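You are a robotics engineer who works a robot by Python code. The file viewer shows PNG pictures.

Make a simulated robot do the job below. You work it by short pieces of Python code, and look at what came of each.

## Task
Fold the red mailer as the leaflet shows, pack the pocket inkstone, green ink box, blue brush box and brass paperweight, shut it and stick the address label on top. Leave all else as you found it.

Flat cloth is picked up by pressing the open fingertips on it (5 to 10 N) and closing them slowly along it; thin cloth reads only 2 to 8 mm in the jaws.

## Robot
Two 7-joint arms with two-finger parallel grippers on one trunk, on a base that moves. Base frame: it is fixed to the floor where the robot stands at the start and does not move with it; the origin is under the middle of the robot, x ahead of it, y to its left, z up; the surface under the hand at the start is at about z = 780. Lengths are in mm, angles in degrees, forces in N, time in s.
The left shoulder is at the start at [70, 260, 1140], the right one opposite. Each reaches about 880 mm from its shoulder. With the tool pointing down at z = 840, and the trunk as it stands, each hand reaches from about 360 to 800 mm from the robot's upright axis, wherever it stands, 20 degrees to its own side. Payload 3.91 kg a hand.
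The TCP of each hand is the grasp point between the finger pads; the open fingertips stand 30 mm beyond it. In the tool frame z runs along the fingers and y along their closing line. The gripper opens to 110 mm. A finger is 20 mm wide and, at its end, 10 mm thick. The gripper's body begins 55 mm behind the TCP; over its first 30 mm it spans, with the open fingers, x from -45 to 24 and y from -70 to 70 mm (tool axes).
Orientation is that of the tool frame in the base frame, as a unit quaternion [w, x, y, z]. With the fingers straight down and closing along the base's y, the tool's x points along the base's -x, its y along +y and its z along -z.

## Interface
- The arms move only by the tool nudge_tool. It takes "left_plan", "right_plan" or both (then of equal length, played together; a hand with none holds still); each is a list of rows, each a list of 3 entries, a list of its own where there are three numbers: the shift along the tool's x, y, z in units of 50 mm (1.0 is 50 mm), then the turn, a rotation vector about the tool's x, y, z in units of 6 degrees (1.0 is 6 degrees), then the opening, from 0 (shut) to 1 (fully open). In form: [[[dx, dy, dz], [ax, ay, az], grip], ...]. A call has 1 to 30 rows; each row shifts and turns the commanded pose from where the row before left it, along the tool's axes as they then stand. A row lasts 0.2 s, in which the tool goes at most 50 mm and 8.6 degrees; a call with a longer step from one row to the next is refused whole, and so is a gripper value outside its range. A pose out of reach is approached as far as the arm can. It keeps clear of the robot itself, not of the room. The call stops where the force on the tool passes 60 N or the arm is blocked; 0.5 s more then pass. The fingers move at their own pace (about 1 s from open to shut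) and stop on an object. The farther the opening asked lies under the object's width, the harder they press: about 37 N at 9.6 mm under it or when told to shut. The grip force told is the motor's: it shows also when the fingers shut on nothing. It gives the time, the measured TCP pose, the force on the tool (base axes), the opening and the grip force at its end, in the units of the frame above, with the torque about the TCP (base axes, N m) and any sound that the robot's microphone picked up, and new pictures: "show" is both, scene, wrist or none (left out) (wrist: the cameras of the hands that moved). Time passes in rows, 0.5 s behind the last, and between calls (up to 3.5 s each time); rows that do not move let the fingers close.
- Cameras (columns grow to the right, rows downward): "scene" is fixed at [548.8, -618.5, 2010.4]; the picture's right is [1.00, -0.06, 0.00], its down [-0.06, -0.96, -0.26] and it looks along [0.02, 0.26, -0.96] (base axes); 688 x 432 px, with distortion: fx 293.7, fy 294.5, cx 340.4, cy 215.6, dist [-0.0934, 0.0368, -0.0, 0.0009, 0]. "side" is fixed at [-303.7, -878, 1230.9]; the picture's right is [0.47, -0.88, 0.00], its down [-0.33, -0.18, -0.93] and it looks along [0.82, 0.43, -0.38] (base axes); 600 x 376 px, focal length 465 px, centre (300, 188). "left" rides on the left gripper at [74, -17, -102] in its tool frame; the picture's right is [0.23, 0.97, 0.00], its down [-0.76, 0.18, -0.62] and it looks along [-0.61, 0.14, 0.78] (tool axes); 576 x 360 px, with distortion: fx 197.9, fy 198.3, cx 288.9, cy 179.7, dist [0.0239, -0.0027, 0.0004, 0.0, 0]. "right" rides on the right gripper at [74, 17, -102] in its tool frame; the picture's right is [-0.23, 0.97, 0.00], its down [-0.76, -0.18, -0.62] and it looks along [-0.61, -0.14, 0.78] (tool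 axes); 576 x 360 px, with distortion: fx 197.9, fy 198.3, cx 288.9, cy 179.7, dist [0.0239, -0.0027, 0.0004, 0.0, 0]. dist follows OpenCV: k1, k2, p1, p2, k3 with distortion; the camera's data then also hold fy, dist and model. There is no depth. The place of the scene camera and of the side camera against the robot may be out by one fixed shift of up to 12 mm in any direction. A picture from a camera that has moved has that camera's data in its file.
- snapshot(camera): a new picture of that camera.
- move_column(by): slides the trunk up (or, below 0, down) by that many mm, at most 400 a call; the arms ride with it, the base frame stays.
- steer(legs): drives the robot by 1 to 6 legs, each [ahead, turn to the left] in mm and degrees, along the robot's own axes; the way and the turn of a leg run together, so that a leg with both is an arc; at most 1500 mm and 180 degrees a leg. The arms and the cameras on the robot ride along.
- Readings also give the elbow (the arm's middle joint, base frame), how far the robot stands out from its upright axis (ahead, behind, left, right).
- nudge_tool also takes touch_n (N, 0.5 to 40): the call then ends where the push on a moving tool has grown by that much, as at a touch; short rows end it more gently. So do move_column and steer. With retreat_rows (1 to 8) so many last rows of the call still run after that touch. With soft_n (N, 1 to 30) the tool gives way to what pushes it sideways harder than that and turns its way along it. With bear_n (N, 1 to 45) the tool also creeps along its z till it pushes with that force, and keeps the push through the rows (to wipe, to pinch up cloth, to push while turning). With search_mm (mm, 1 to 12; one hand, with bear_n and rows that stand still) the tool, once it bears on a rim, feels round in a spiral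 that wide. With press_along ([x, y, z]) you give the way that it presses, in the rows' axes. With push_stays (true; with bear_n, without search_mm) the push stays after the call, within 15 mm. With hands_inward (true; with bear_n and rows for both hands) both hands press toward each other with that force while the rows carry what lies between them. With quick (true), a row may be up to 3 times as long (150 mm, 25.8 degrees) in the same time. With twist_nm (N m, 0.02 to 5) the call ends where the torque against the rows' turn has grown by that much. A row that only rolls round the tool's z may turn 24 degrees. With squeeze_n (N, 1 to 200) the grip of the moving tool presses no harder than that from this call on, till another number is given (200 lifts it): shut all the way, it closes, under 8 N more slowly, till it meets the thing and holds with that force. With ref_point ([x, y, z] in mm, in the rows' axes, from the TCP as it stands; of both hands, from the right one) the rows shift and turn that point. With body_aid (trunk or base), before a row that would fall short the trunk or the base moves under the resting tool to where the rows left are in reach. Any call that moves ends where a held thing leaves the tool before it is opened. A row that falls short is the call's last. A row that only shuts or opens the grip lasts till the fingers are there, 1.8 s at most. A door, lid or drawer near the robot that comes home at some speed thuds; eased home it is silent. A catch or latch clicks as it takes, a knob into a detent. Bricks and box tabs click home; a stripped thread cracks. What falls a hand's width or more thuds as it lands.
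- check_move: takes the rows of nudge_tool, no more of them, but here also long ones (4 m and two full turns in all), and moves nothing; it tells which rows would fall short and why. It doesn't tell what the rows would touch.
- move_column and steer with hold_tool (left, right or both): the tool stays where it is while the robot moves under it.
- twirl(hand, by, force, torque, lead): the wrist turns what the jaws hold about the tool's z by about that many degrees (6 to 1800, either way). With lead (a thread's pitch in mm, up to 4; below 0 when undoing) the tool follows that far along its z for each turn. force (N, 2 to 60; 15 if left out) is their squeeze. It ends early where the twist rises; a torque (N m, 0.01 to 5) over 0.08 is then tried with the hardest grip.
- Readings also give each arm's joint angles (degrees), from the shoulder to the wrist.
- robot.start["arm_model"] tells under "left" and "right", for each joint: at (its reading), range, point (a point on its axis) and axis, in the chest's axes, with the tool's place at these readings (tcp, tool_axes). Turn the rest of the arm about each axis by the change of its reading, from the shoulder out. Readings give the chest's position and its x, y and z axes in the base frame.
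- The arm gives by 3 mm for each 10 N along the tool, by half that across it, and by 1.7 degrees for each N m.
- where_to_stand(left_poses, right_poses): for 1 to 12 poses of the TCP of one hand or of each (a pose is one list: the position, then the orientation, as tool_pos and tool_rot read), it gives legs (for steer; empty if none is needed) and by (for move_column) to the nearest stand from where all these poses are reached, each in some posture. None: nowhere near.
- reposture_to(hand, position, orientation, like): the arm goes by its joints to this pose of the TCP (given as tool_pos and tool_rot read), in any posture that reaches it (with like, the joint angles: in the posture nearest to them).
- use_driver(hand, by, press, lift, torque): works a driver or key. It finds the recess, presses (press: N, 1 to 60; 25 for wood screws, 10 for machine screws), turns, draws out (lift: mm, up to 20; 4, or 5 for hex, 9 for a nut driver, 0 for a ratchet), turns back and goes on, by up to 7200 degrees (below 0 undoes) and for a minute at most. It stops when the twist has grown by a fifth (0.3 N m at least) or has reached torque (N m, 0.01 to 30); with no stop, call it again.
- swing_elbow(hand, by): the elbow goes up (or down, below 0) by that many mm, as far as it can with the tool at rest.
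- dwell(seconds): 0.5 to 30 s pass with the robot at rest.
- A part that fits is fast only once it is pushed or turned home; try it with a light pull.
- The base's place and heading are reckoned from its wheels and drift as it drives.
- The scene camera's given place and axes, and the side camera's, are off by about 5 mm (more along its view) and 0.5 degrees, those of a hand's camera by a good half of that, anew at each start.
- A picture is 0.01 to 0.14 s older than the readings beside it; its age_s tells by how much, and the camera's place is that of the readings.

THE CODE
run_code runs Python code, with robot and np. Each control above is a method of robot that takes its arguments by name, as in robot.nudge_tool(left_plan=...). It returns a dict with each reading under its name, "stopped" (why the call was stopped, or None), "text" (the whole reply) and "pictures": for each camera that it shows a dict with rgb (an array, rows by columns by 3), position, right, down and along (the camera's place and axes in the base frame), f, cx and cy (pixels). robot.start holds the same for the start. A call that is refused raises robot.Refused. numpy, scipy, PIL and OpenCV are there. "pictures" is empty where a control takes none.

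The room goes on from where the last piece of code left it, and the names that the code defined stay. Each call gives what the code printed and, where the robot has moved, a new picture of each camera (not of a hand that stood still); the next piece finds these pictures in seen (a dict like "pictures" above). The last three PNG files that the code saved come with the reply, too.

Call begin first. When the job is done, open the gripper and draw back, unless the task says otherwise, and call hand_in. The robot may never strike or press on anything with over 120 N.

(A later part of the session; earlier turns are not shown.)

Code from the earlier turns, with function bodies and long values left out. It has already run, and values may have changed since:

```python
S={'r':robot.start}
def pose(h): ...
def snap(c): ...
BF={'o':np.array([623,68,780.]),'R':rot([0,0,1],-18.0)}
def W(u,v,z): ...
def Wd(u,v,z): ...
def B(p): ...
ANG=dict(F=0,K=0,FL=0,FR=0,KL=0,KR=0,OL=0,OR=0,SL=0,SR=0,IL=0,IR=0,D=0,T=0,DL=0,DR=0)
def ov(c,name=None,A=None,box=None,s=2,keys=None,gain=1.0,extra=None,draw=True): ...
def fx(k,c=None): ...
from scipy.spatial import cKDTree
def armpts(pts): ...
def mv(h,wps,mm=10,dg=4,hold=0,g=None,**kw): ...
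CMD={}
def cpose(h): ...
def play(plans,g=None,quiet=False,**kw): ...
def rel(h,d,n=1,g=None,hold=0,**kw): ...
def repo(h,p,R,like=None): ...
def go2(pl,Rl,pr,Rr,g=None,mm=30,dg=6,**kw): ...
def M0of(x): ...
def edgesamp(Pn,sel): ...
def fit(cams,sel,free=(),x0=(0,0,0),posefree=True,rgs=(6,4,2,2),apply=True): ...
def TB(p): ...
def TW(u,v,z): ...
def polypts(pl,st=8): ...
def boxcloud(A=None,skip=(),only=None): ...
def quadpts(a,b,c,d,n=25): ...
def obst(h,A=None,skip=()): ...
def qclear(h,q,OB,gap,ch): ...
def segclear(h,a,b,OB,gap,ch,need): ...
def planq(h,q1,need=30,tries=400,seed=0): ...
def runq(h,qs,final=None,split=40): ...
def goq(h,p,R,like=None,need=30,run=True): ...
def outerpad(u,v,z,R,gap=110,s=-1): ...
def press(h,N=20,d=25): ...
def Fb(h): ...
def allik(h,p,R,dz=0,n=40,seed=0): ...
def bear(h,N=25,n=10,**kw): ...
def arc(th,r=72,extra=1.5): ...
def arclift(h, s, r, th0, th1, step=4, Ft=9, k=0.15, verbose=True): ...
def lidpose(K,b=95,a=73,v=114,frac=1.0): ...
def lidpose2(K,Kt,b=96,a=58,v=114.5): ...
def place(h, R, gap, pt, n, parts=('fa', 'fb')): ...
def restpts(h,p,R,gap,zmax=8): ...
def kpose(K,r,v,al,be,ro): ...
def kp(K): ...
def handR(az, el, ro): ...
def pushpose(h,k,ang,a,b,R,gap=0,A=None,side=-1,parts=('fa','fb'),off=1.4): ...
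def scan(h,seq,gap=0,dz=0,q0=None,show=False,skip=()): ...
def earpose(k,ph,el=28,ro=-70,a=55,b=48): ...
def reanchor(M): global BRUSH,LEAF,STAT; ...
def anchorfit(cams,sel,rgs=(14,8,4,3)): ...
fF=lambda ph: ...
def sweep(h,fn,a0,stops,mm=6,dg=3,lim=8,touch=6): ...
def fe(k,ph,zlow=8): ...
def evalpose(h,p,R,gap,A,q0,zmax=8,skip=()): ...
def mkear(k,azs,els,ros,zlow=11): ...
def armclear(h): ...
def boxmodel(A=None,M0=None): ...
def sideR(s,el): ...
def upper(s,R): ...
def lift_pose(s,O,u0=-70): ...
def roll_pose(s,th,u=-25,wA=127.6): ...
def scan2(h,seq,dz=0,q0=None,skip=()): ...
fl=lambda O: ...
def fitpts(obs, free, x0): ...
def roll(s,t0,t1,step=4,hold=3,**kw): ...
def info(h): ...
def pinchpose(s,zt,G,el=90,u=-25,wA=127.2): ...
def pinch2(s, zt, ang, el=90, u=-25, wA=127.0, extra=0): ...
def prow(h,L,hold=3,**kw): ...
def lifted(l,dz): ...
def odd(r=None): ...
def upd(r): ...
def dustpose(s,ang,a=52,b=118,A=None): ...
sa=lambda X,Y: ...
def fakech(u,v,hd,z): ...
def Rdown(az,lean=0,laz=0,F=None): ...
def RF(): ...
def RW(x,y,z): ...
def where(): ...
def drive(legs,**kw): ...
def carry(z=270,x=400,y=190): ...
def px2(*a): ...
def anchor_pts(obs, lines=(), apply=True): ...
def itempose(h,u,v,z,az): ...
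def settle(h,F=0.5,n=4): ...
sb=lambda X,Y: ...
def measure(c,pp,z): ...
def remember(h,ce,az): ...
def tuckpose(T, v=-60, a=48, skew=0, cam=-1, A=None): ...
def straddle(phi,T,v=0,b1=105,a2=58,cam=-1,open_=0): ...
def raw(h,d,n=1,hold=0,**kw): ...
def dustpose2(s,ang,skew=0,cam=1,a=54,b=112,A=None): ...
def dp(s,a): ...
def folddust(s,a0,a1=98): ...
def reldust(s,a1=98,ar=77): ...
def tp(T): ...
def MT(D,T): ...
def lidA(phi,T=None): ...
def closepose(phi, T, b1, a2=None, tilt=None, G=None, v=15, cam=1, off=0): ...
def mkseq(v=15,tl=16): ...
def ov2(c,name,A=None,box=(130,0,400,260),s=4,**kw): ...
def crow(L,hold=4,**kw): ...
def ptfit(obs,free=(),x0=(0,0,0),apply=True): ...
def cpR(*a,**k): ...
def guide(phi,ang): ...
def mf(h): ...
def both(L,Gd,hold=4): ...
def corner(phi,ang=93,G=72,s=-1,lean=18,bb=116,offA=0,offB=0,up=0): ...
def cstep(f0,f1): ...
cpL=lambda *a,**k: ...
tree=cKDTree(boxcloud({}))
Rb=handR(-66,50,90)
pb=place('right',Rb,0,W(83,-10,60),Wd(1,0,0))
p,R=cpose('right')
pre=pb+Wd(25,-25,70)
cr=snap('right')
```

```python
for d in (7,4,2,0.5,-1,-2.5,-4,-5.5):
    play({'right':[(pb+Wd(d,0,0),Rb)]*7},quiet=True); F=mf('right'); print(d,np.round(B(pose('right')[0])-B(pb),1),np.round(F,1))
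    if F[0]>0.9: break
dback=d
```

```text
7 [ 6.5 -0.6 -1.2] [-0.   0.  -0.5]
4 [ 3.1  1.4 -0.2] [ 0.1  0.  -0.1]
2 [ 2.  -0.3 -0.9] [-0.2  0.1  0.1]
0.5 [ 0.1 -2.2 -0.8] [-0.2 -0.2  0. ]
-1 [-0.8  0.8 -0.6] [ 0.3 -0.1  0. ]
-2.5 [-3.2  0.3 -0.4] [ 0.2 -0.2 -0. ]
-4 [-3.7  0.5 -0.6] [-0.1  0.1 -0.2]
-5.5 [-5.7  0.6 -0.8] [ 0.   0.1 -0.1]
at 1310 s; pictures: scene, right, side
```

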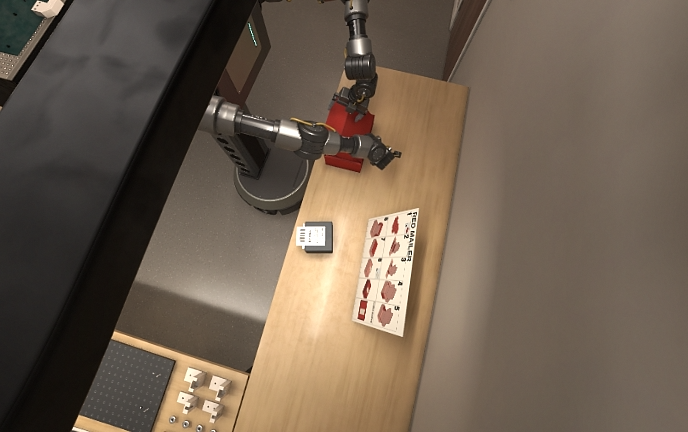

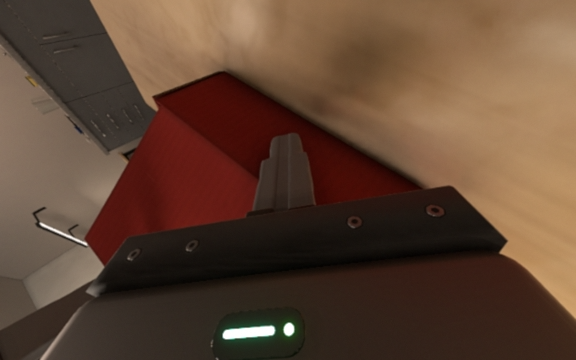

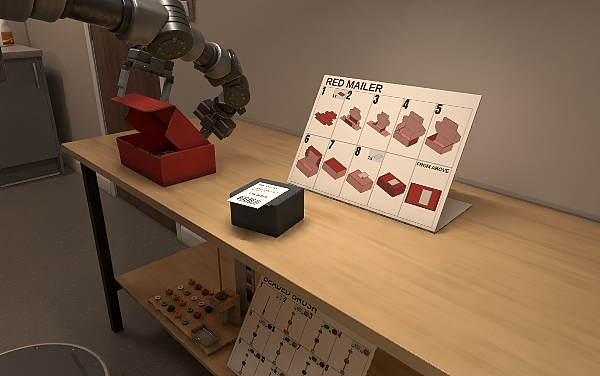

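```python
for d in (-7,-8.5,-10,-11.5,-13):
    play({'right':[(pb+Wd(d,0,0),Rb)]*6},quiet=True); F=mf('right'); print(d,np.round(B(pose('right')[0])-B(pb),1),np.round(F,1),np.round(mf('left'),1))
    if F[0]>0.9: break
dback=d
cl=snap('left'); ov(cl,'l.png',s=2,gain=1.3,keys=['D','DL','T','OL','SL','F','K'])
```

```text
-7 [-7.7 -1.1 -1. ] [-0.2 -0.1 -0.3] [0.8 0.3 1.2]
-8.5 [-8.9 -0.3 -2. ] [0.1 0.2 0.1] [ 0.9 -0.1  0.9]
-10 [-10.8  -0.4   0.2] [1.2 0.8 0.2] [ 0.7 -0.4  1.1]
at 1314 s; pictures: scene, right, side, l.png
```

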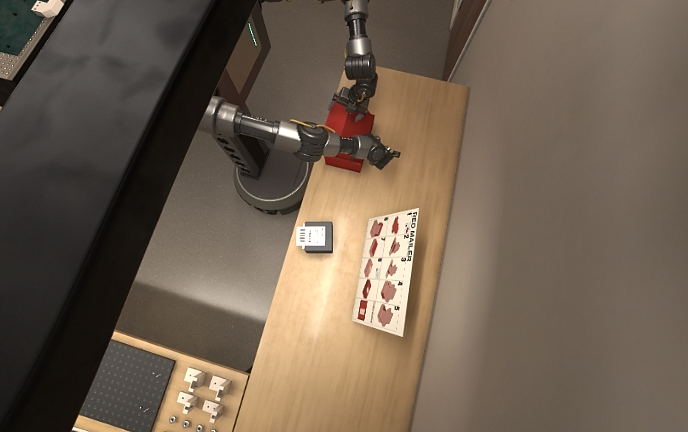

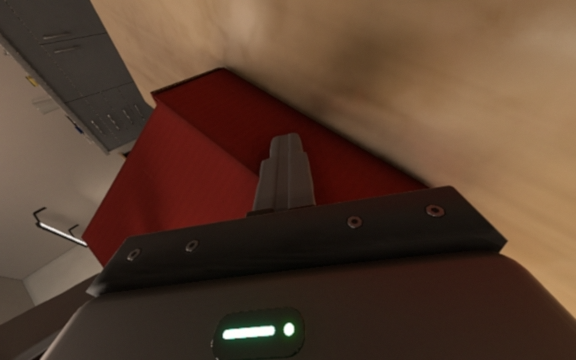

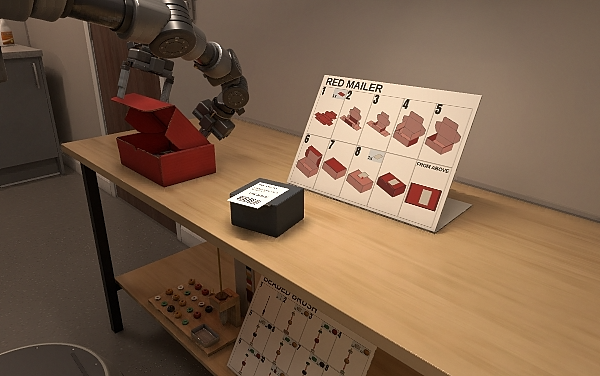

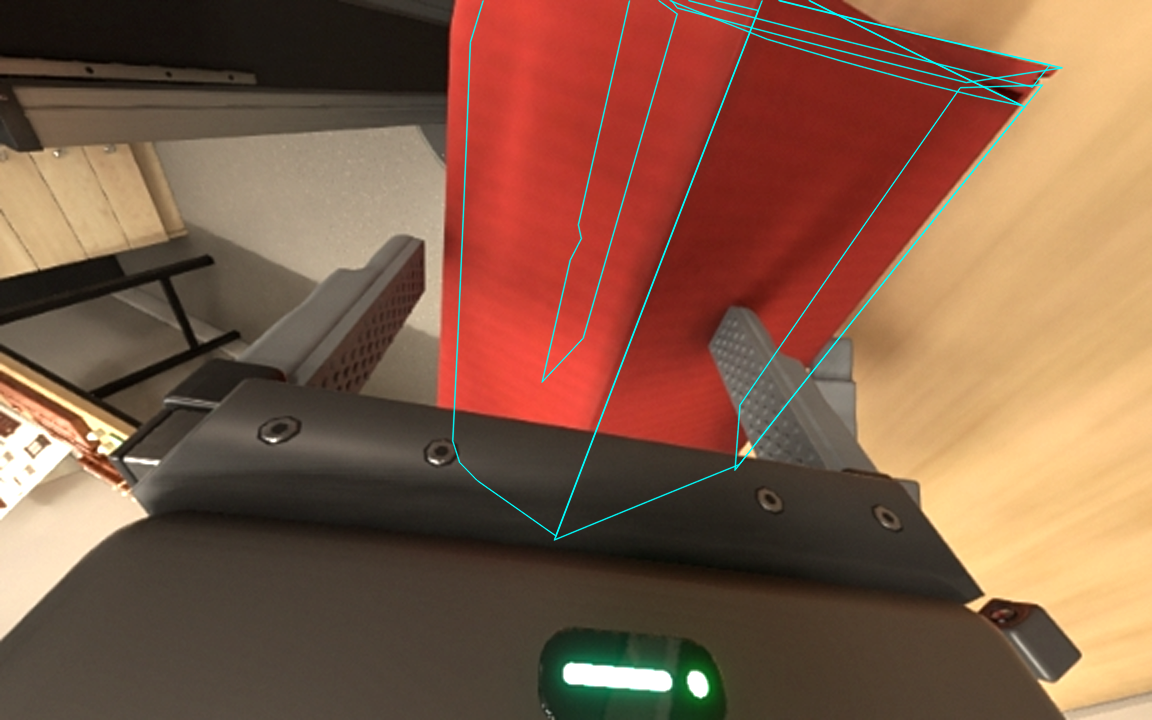

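```python
cr=snap('right'); ov(cr,'r.png',s=4,box=(60,30,380,300),gain=2.0,keys=['D','K','OL'])
ov(cl,'l.png',s=4,box=(300,0,576,260),gain=2.0,draw=False)
ov(fx('side'),'s.png',box=(100,80,240,200),s=8,gain=1.4,keys=['D','T','F','OR','DR'])
```

```text
at 1314 s; pictures: r.png, l.png, s.png
```

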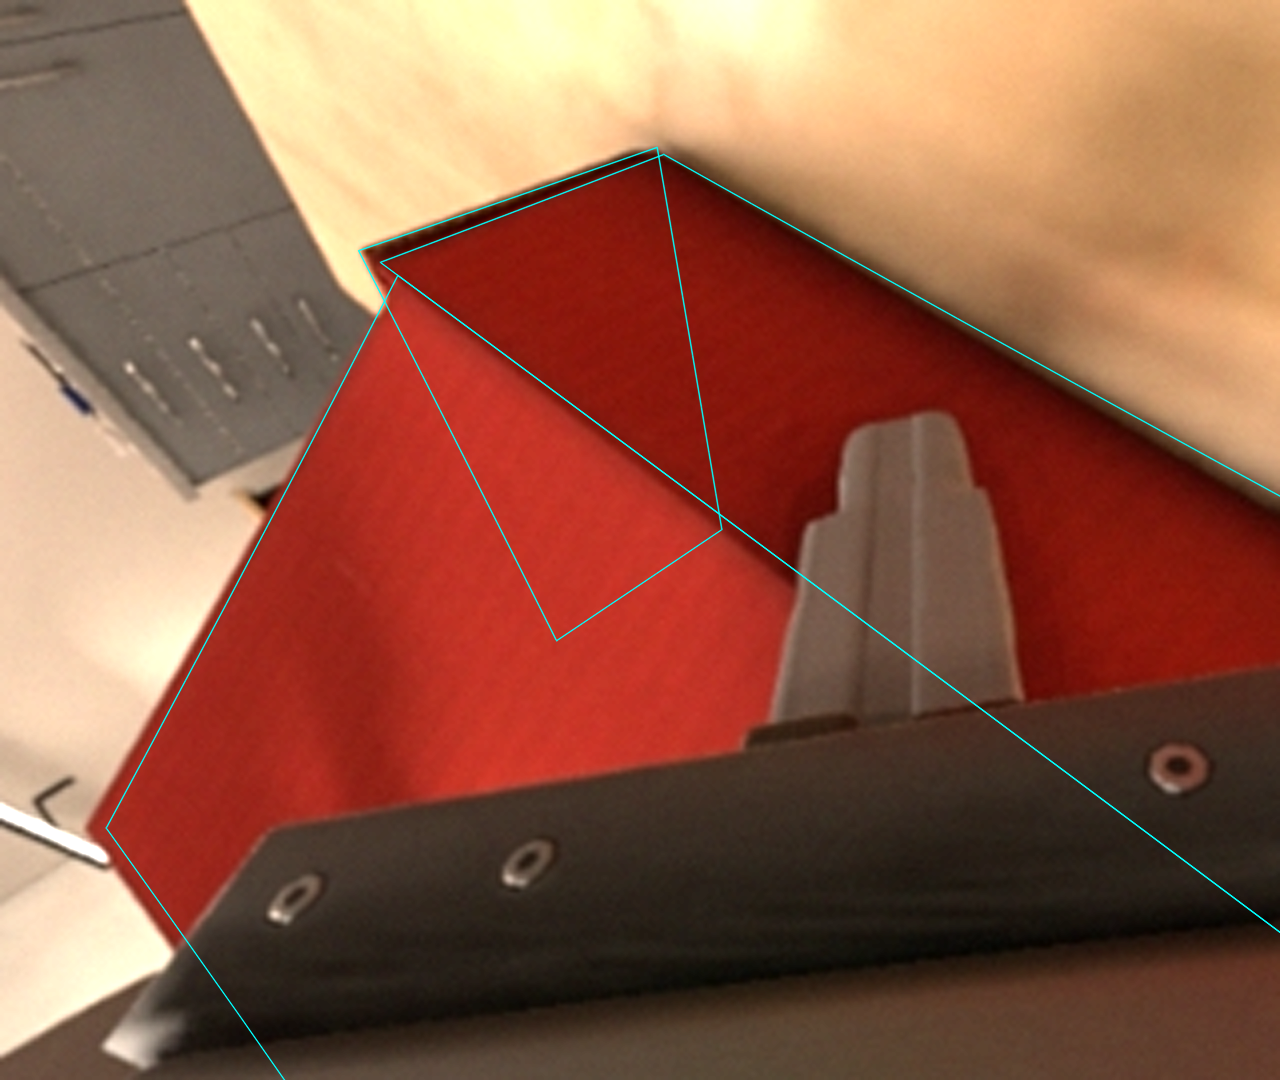

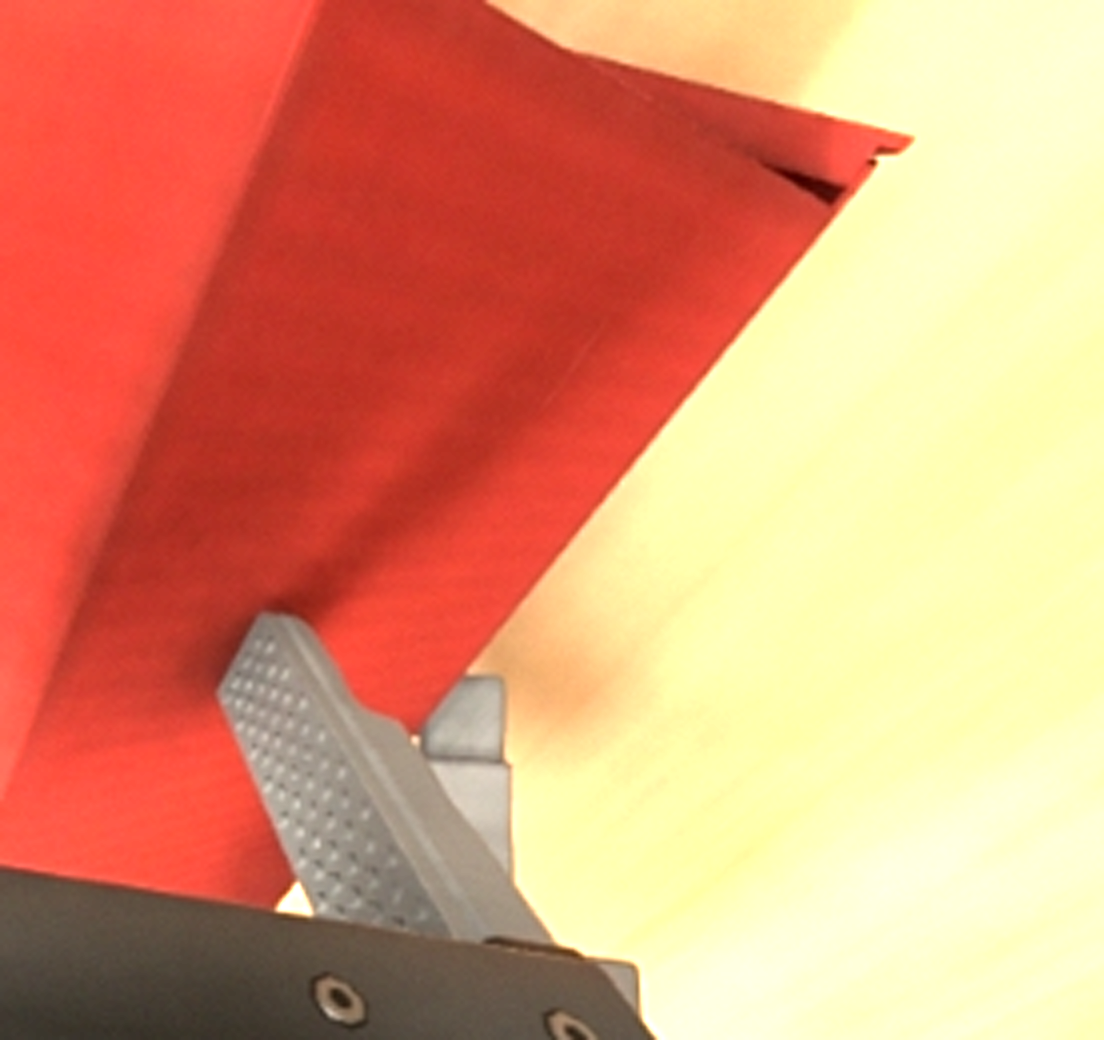

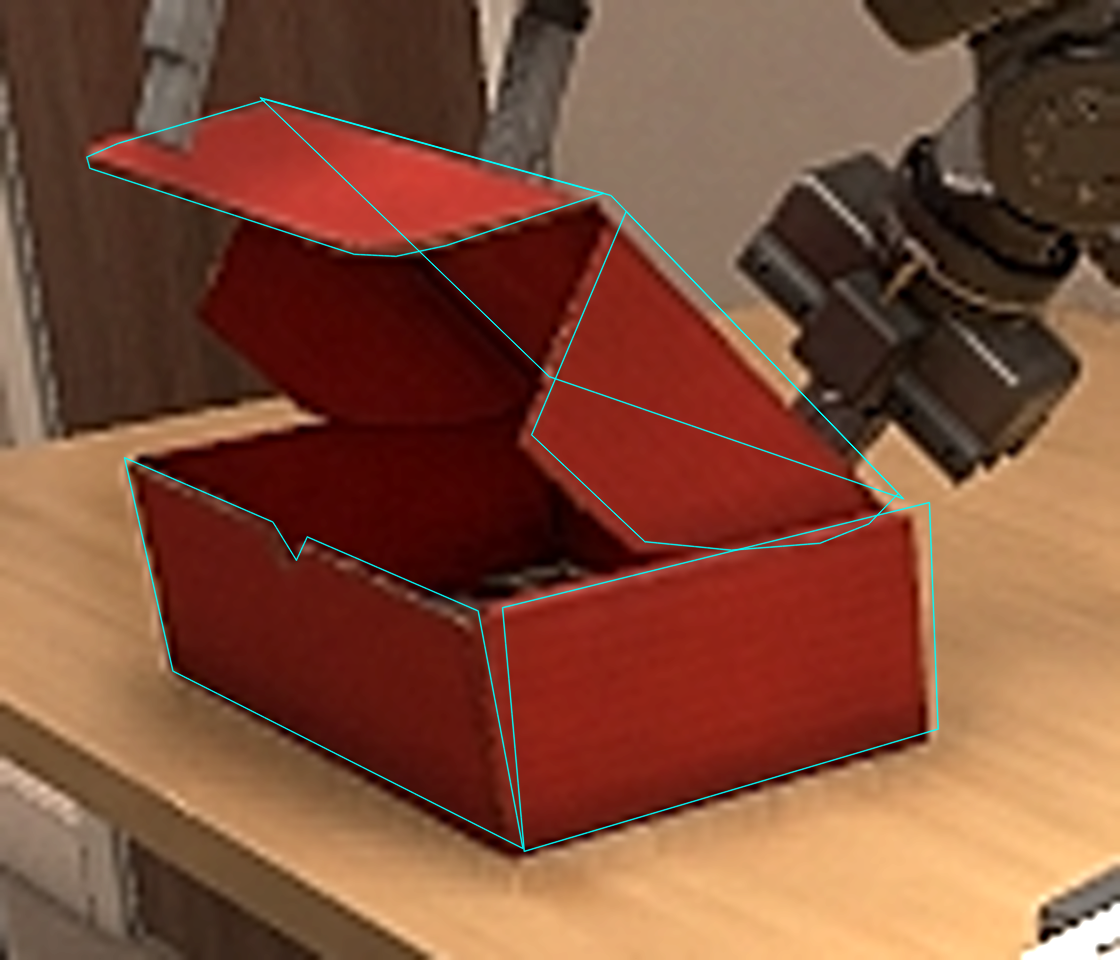

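```python
M=M0of((-2.5,1.6,-1.15)); BF['o']=M[:3,3]-[0,0,0.9]; BF['R']=M[:3,:3]
ANG['T']=53
def interp(a,b,n):
    return [tuple(x+(y-x)*t for x,y in zip(a,b)) for t in np.linspace(0,1,n+1)[1:]]
l1=cpL(44,53,112,52); 
yv=BF['R'].T@l1[1][:,2]; t1=np.degrees(np.arctan2(-yv[0],-yv[2])); print(t1,l1[2])
crow([cpL(f,53,112,tilt=t,G=G) for f,t,G in interp((48,22,110),(44,t1,l1[2]),10)]); print('R',np.round(mf('right'),1))
cur=(44,53)
for nx in [(42,65),(40,77),(38,88)]:
    crow([cpL(f,T,112,52) for f,T in interp(cur,nx,7)]); cur=nx; print('R',np.round(mf('right'),1))
    if S['r']['stopped']: break
ov(fx('side'),'s.png',A=lidA(*cur),box=(100,80,240,200),s=8,gain=1.4,keys=['D','T','F','OR','DR'])
cl=snap('left'); ov(cl,'l.png',A=lidA(*cur),s=2,gain=1.3,keys=['D','T','F'])
```

```text
15.312520492656933 87.67440976175259
phi 44 T 53 err [-0.5  1.   2. ] Fmean [ 0.1 -0.8  2.3] gap 88.0 cmd 87.7 grip 1.3
R [ 0.2 -0.1  0. ]
phi 42 T 65 err [-0.   0.5  0.7] Fmean [-0.5 -0.2  1.4] gap 83.5 cmd 83.0 grip 0.9
R [0.1 0.1 0.2]
phi 40 T 77 err [-2.   0.9  0.8] Fmean [-1.7  0.2  2.1] gap 78.0 cmd 77.4 grip 0.5
R [ 0.1 -0.1 -0.1]
phi 38 T 88 err [-1.8  0.8  2.6] Fmean [-2.2 -1.7  2.6] gap 71.4 cmd 71.6 grip 1.0
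R [-0.2  0.   0.3]
at 1325 s; pictures: scene, left, side, s.png, l.png
```

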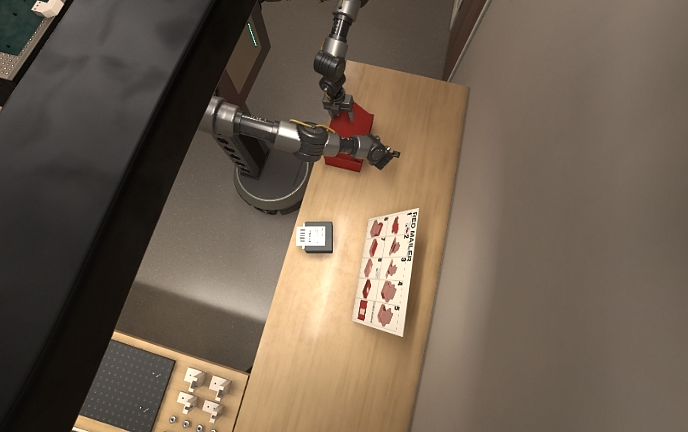

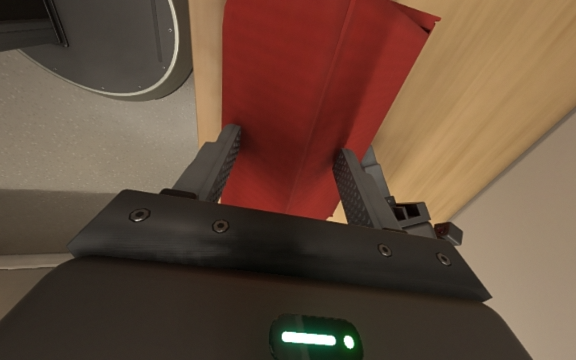

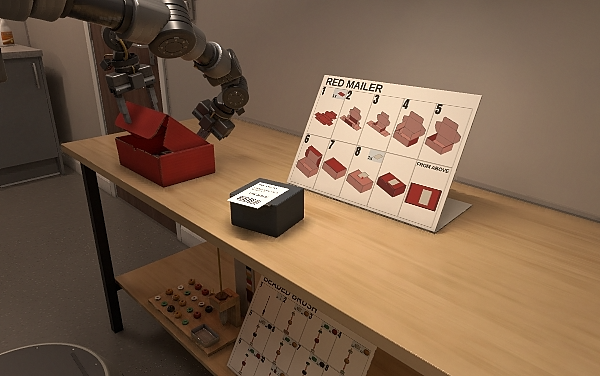

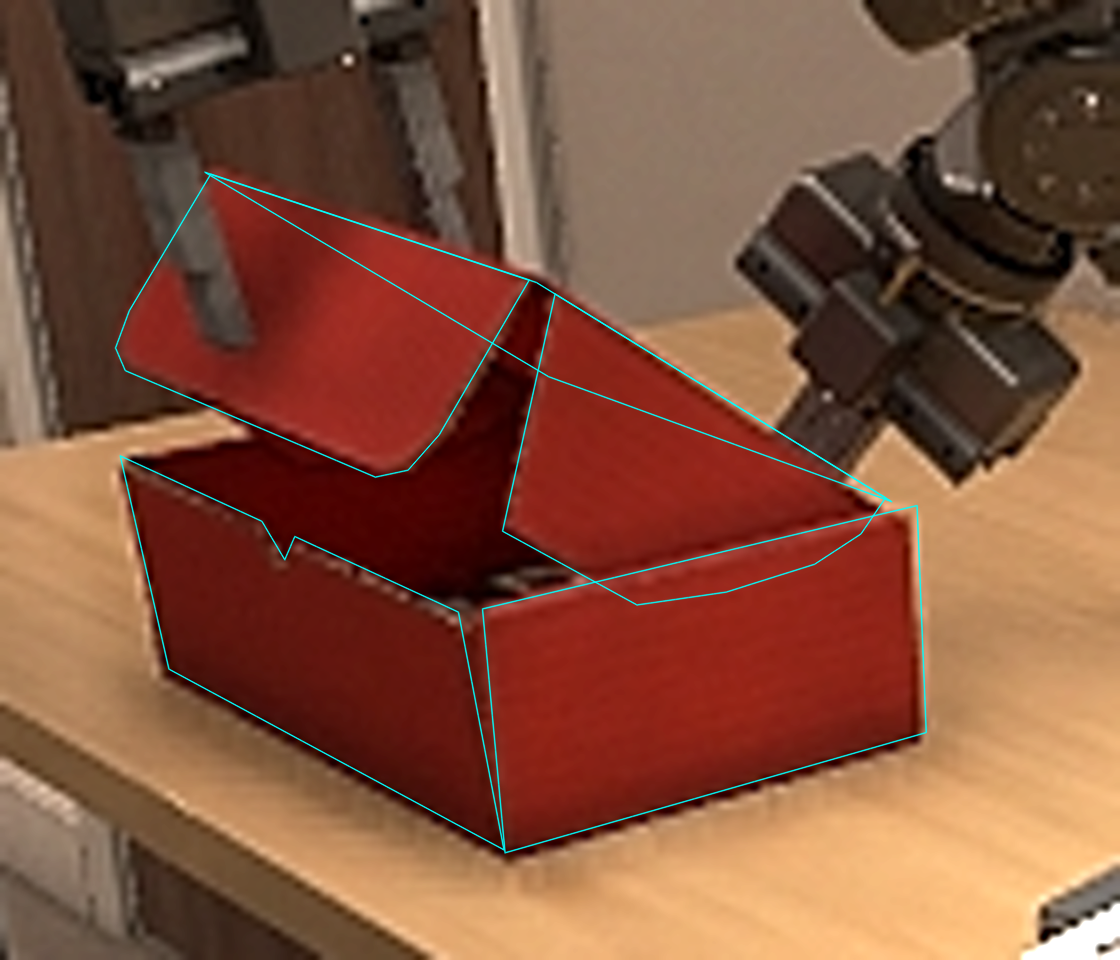

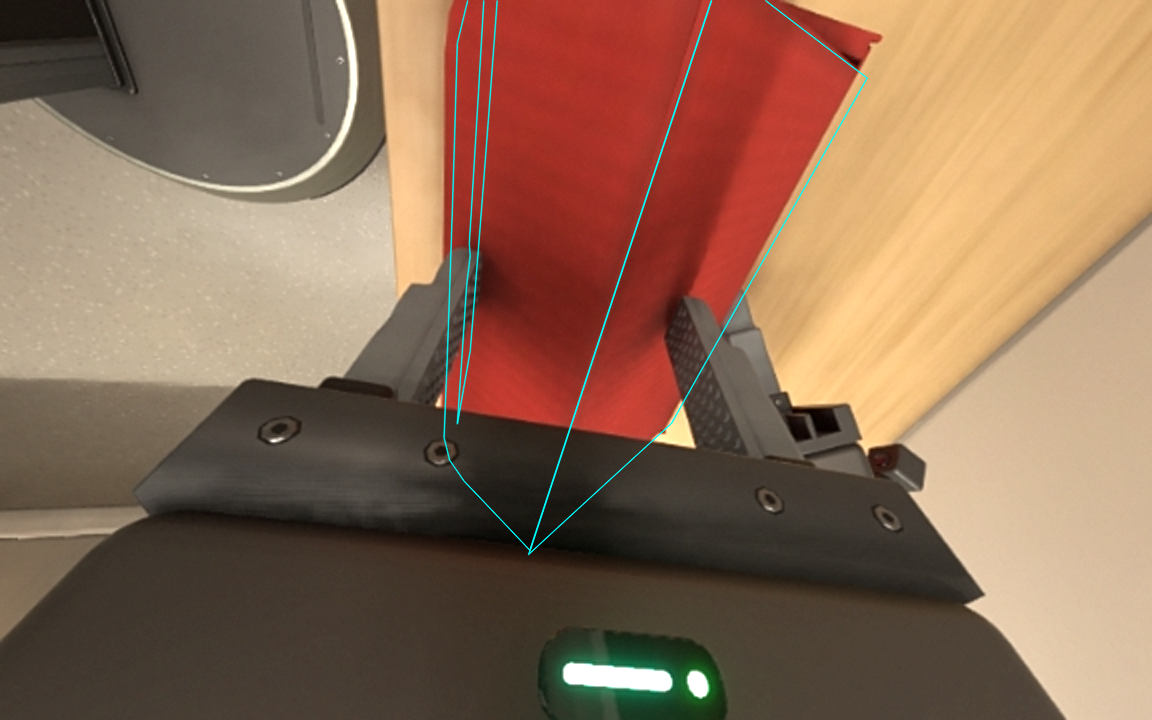

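```python
for nx in [(36,96),(33,103)]:
    crow([cpL(f,T,112,52) for f,T in interp(cur,nx,6)]); cur=nx; print('R',np.round(mf('right'),1))
    if S['r']['stopped']: break
ov(fx('side'),'s.png',A=lidA(*cur),box=(100,80,240,200),s=8,gain=1.4,keys=['D','T','F','OR','DR'],draw=False)
cl=snap('left'); ov(cl,'l.png',A=lidA(*cur),s=4,box=(140,0,400,230),gain=1.5,keys=['D','T','F'],draw=False)
ov(fx('scene'),'c.png',A=lidA(*cur),box=(300,90,400,190),s=8,gain=1.4,draw=False)
```

```text
phi 36 T 96 err [-1.1  1.3  1.5] Fmean [-2.2 -0.1  2.3] gap 67.4 cmd 66.9 grip 0.6
R [ 1.1 -0.   0.3]
phi 33 T 103 err [-0.2  1.5  2.8] Fmean [-2.4 -0.2  1.6] gap 62.9 cmd 62.5 grip 0.7
R [1.  0.1 0.1]
at 1329 s; pictures: scene, left, side, s.png, l.png, c.png
```

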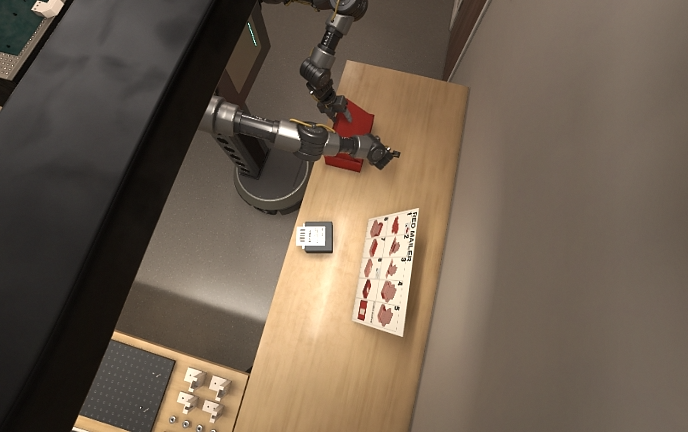

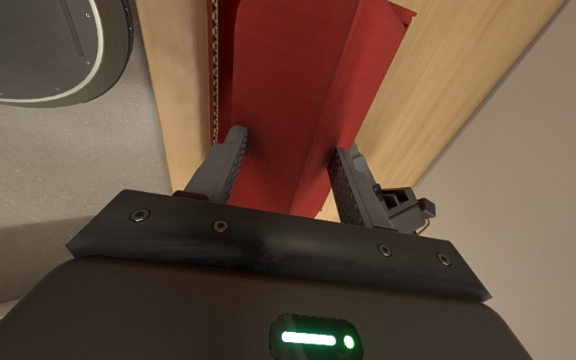

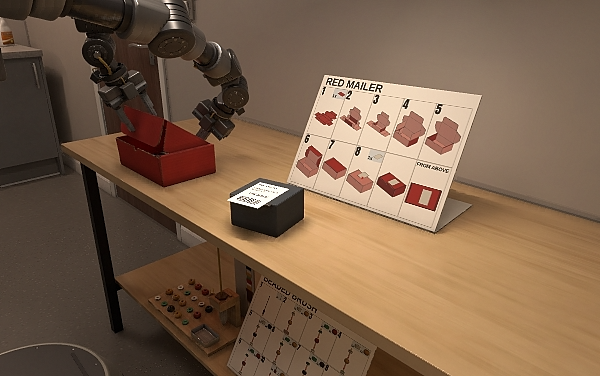

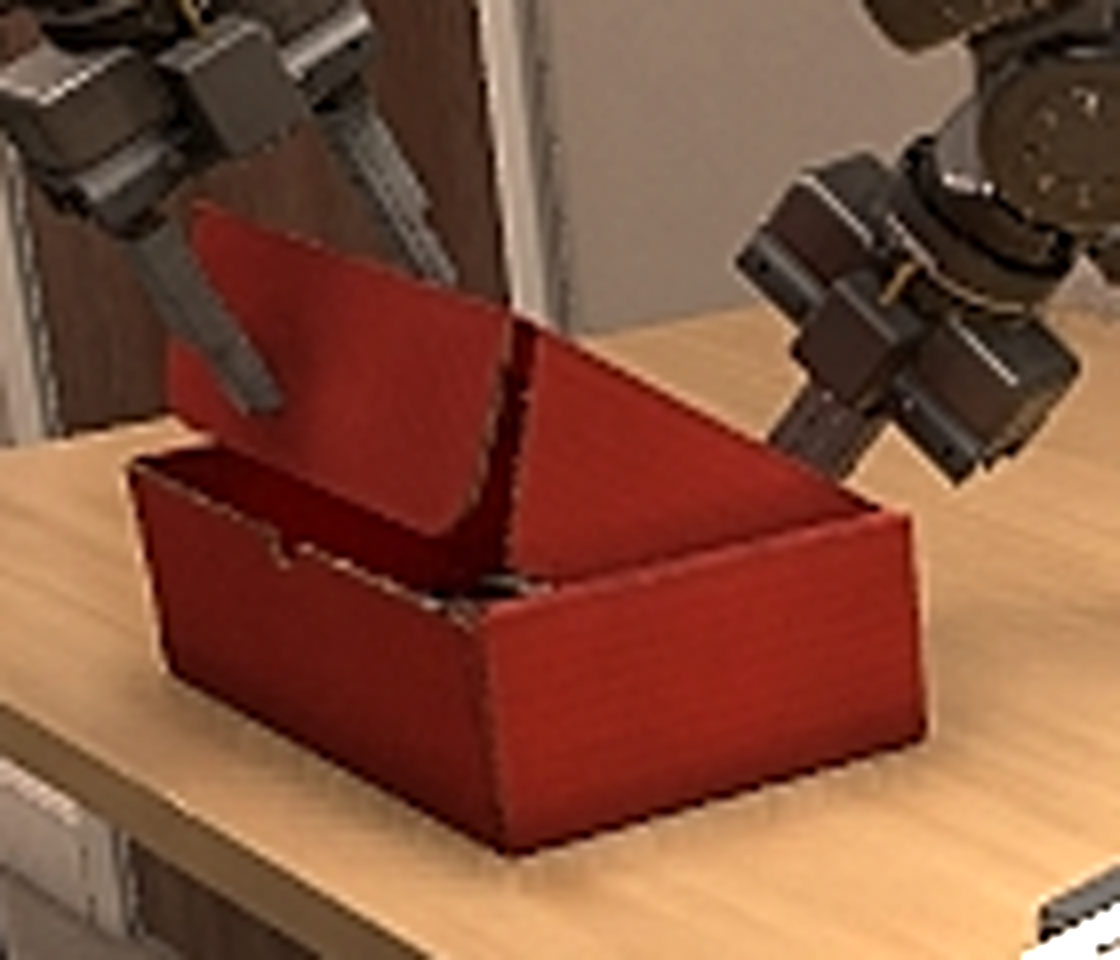

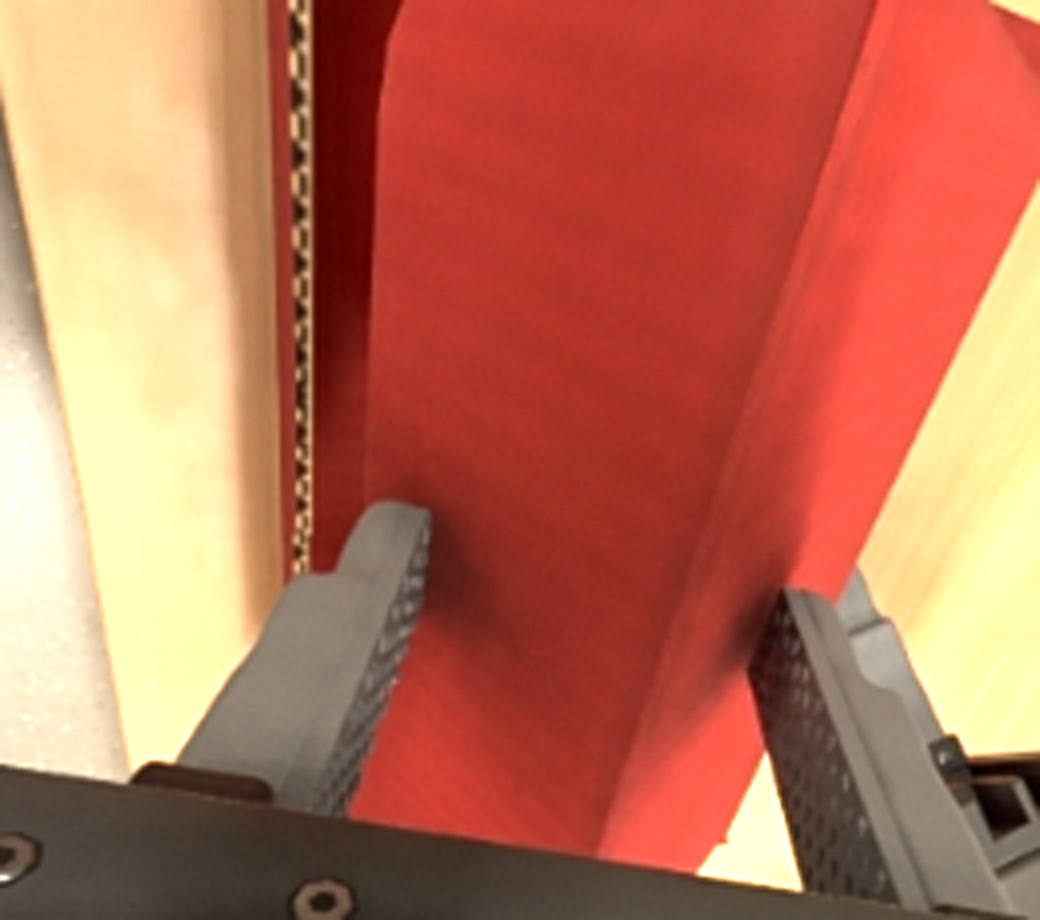

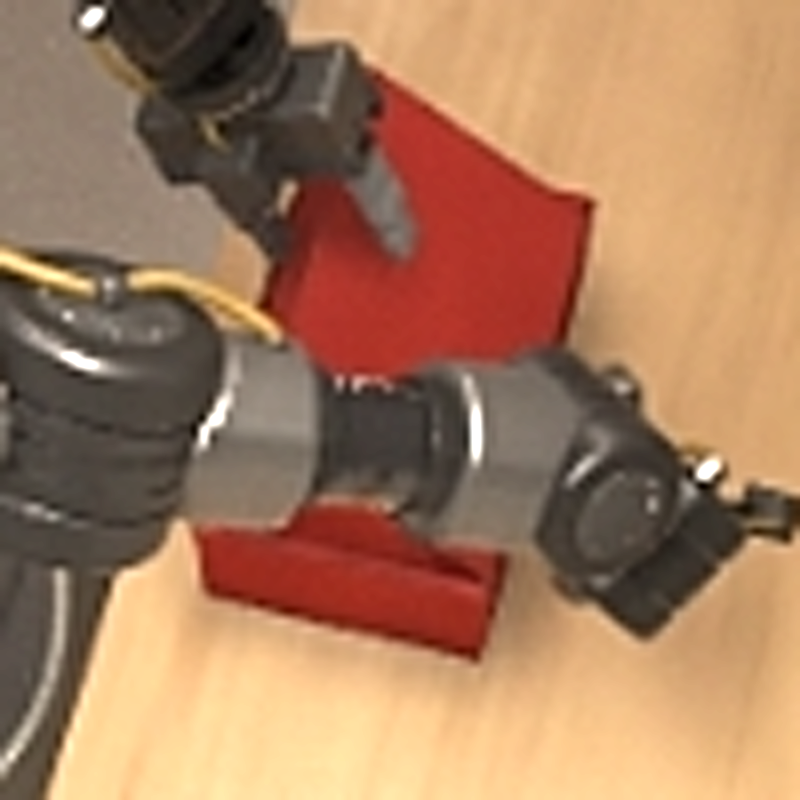

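```python
for nx in [(30,103),(27,103),(24,102.5)]:
    F=crow([cpL(f,T,112,52) for f,T in interp(cur,nx,4)]); cur=nx; print('R',np.round(mf('right'),1))
    if S['r']['stopped'] or np.linalg.norm(F)>7: break
ov(fx('side'),'s.png',A=lidA(*cur),box=(100,80,240,200),s=8,gain=1.4,keys=['D','T','F','OR','DR'],draw=False)
cl=snap('left'); ov(cl,'l.png',A=lidA(*cur),s=4,box=(140,0,400,230),gain=1.5,keys=['D','T','F'],draw=False)
```

```text
phi 30 T 103 err [-1.  -0.   3.3] Fmean [-2.2  1.   1.9] gap 62.8 cmd 62.5 grip 0.6
R [ 1.1 -0.   0.1]
phi 27 T 103 err [-0.5 -0.2  1.5] Fmean [-1.  -0.7  1.8] gap 63.1 cmd 62.5 grip 1.3
R [0.9 0.6 0.2]
phi 24 T 102 err [-0.8  0.9  0.5] Fmean [-1.2  0.1  1.9] gap 62.9 cmd 62.9 grip 1.7
R [0.9 0.1 0.3]
at 1334 s; pictures: scene, left, side, s.png, l.png
```

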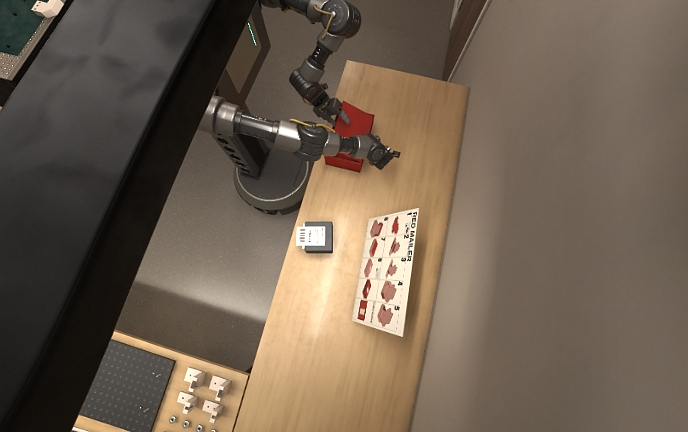

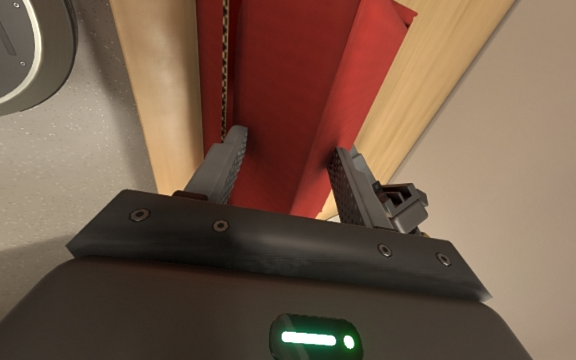

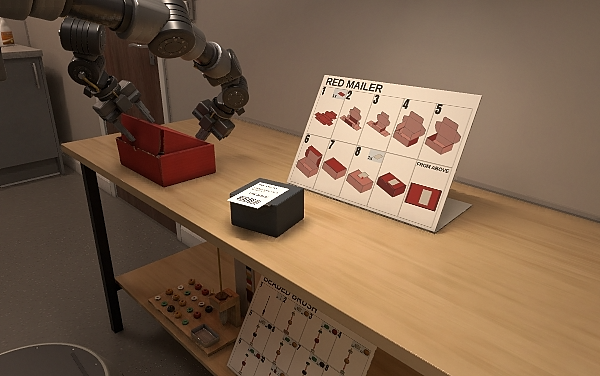

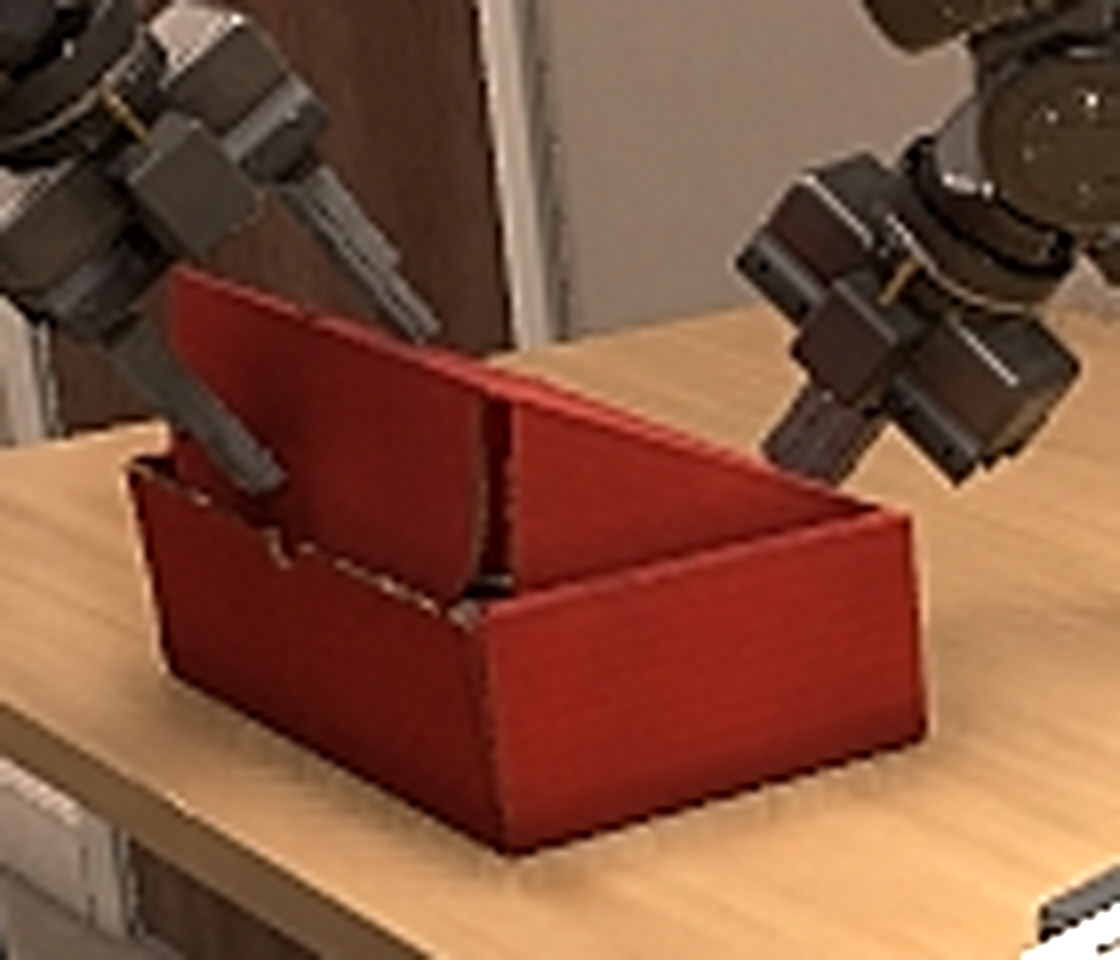

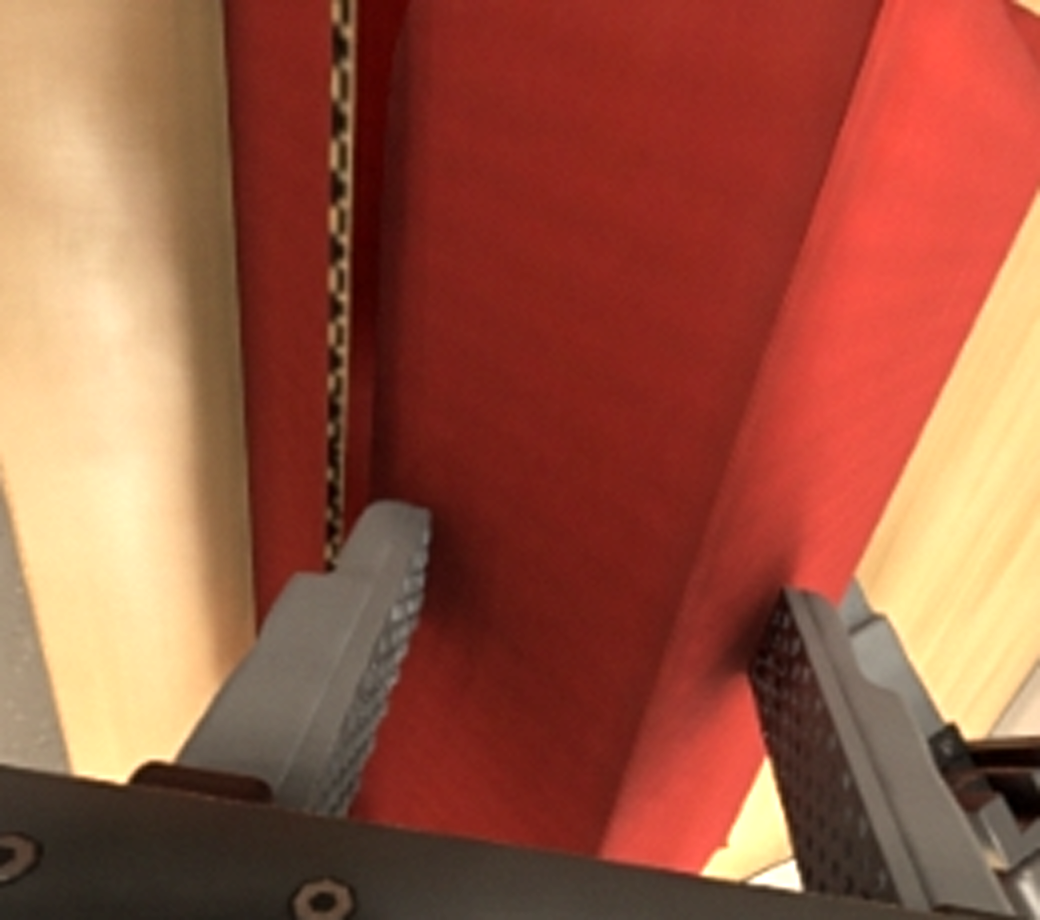

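```python
def tiltof(l):
    yv=BF['R'].T@l[1][:,2]; return np.degrees(np.arctan2(-yv[0],-yv[2]))
crow([cpL(f,T,112,a) for f,T,a in interp((24,102.5,52),(20.5,99,41),6)]); print('R',np.round(mf('right'),1))
l=cpL(20.5,99,112,41); t0,G0=tiltof(l),l[2]; print(t0,G0)
crow([cpL(f,95,112,tilt=t,G=G) for f,t,G in interp((20.5,t0,G0),(18,-24,85),8)]); print('R',np.round(mf('right'),1))
ov(fx('side'),'s.png',box=(100,80,240,200),s=8,gain=1.4,draw=False)
cl=snap('left'); ov(cl,'l.png',s=4,box=(140,0,400,230),gain=1.5,draw=False)
```

```text
phi 20 T 99 err [-2.   1.1  1.8] Fmean [-1.6 -0.2  2. ] gap 58.0 cmd 57.7 grip 1.2
R [0.9 0.1 0.1]
-26.357126361646785 57.718337198065875
phi 18 T 95 err [-0.5  2.1  1. ] Fmean [ 2.9 -0.6  2.2] gap 85.0 cmd 85.0 grip 1.2
R [0.3 0.1 0. ]
at 1339 s; pictures: scene, left, side, s.png, l.png
```

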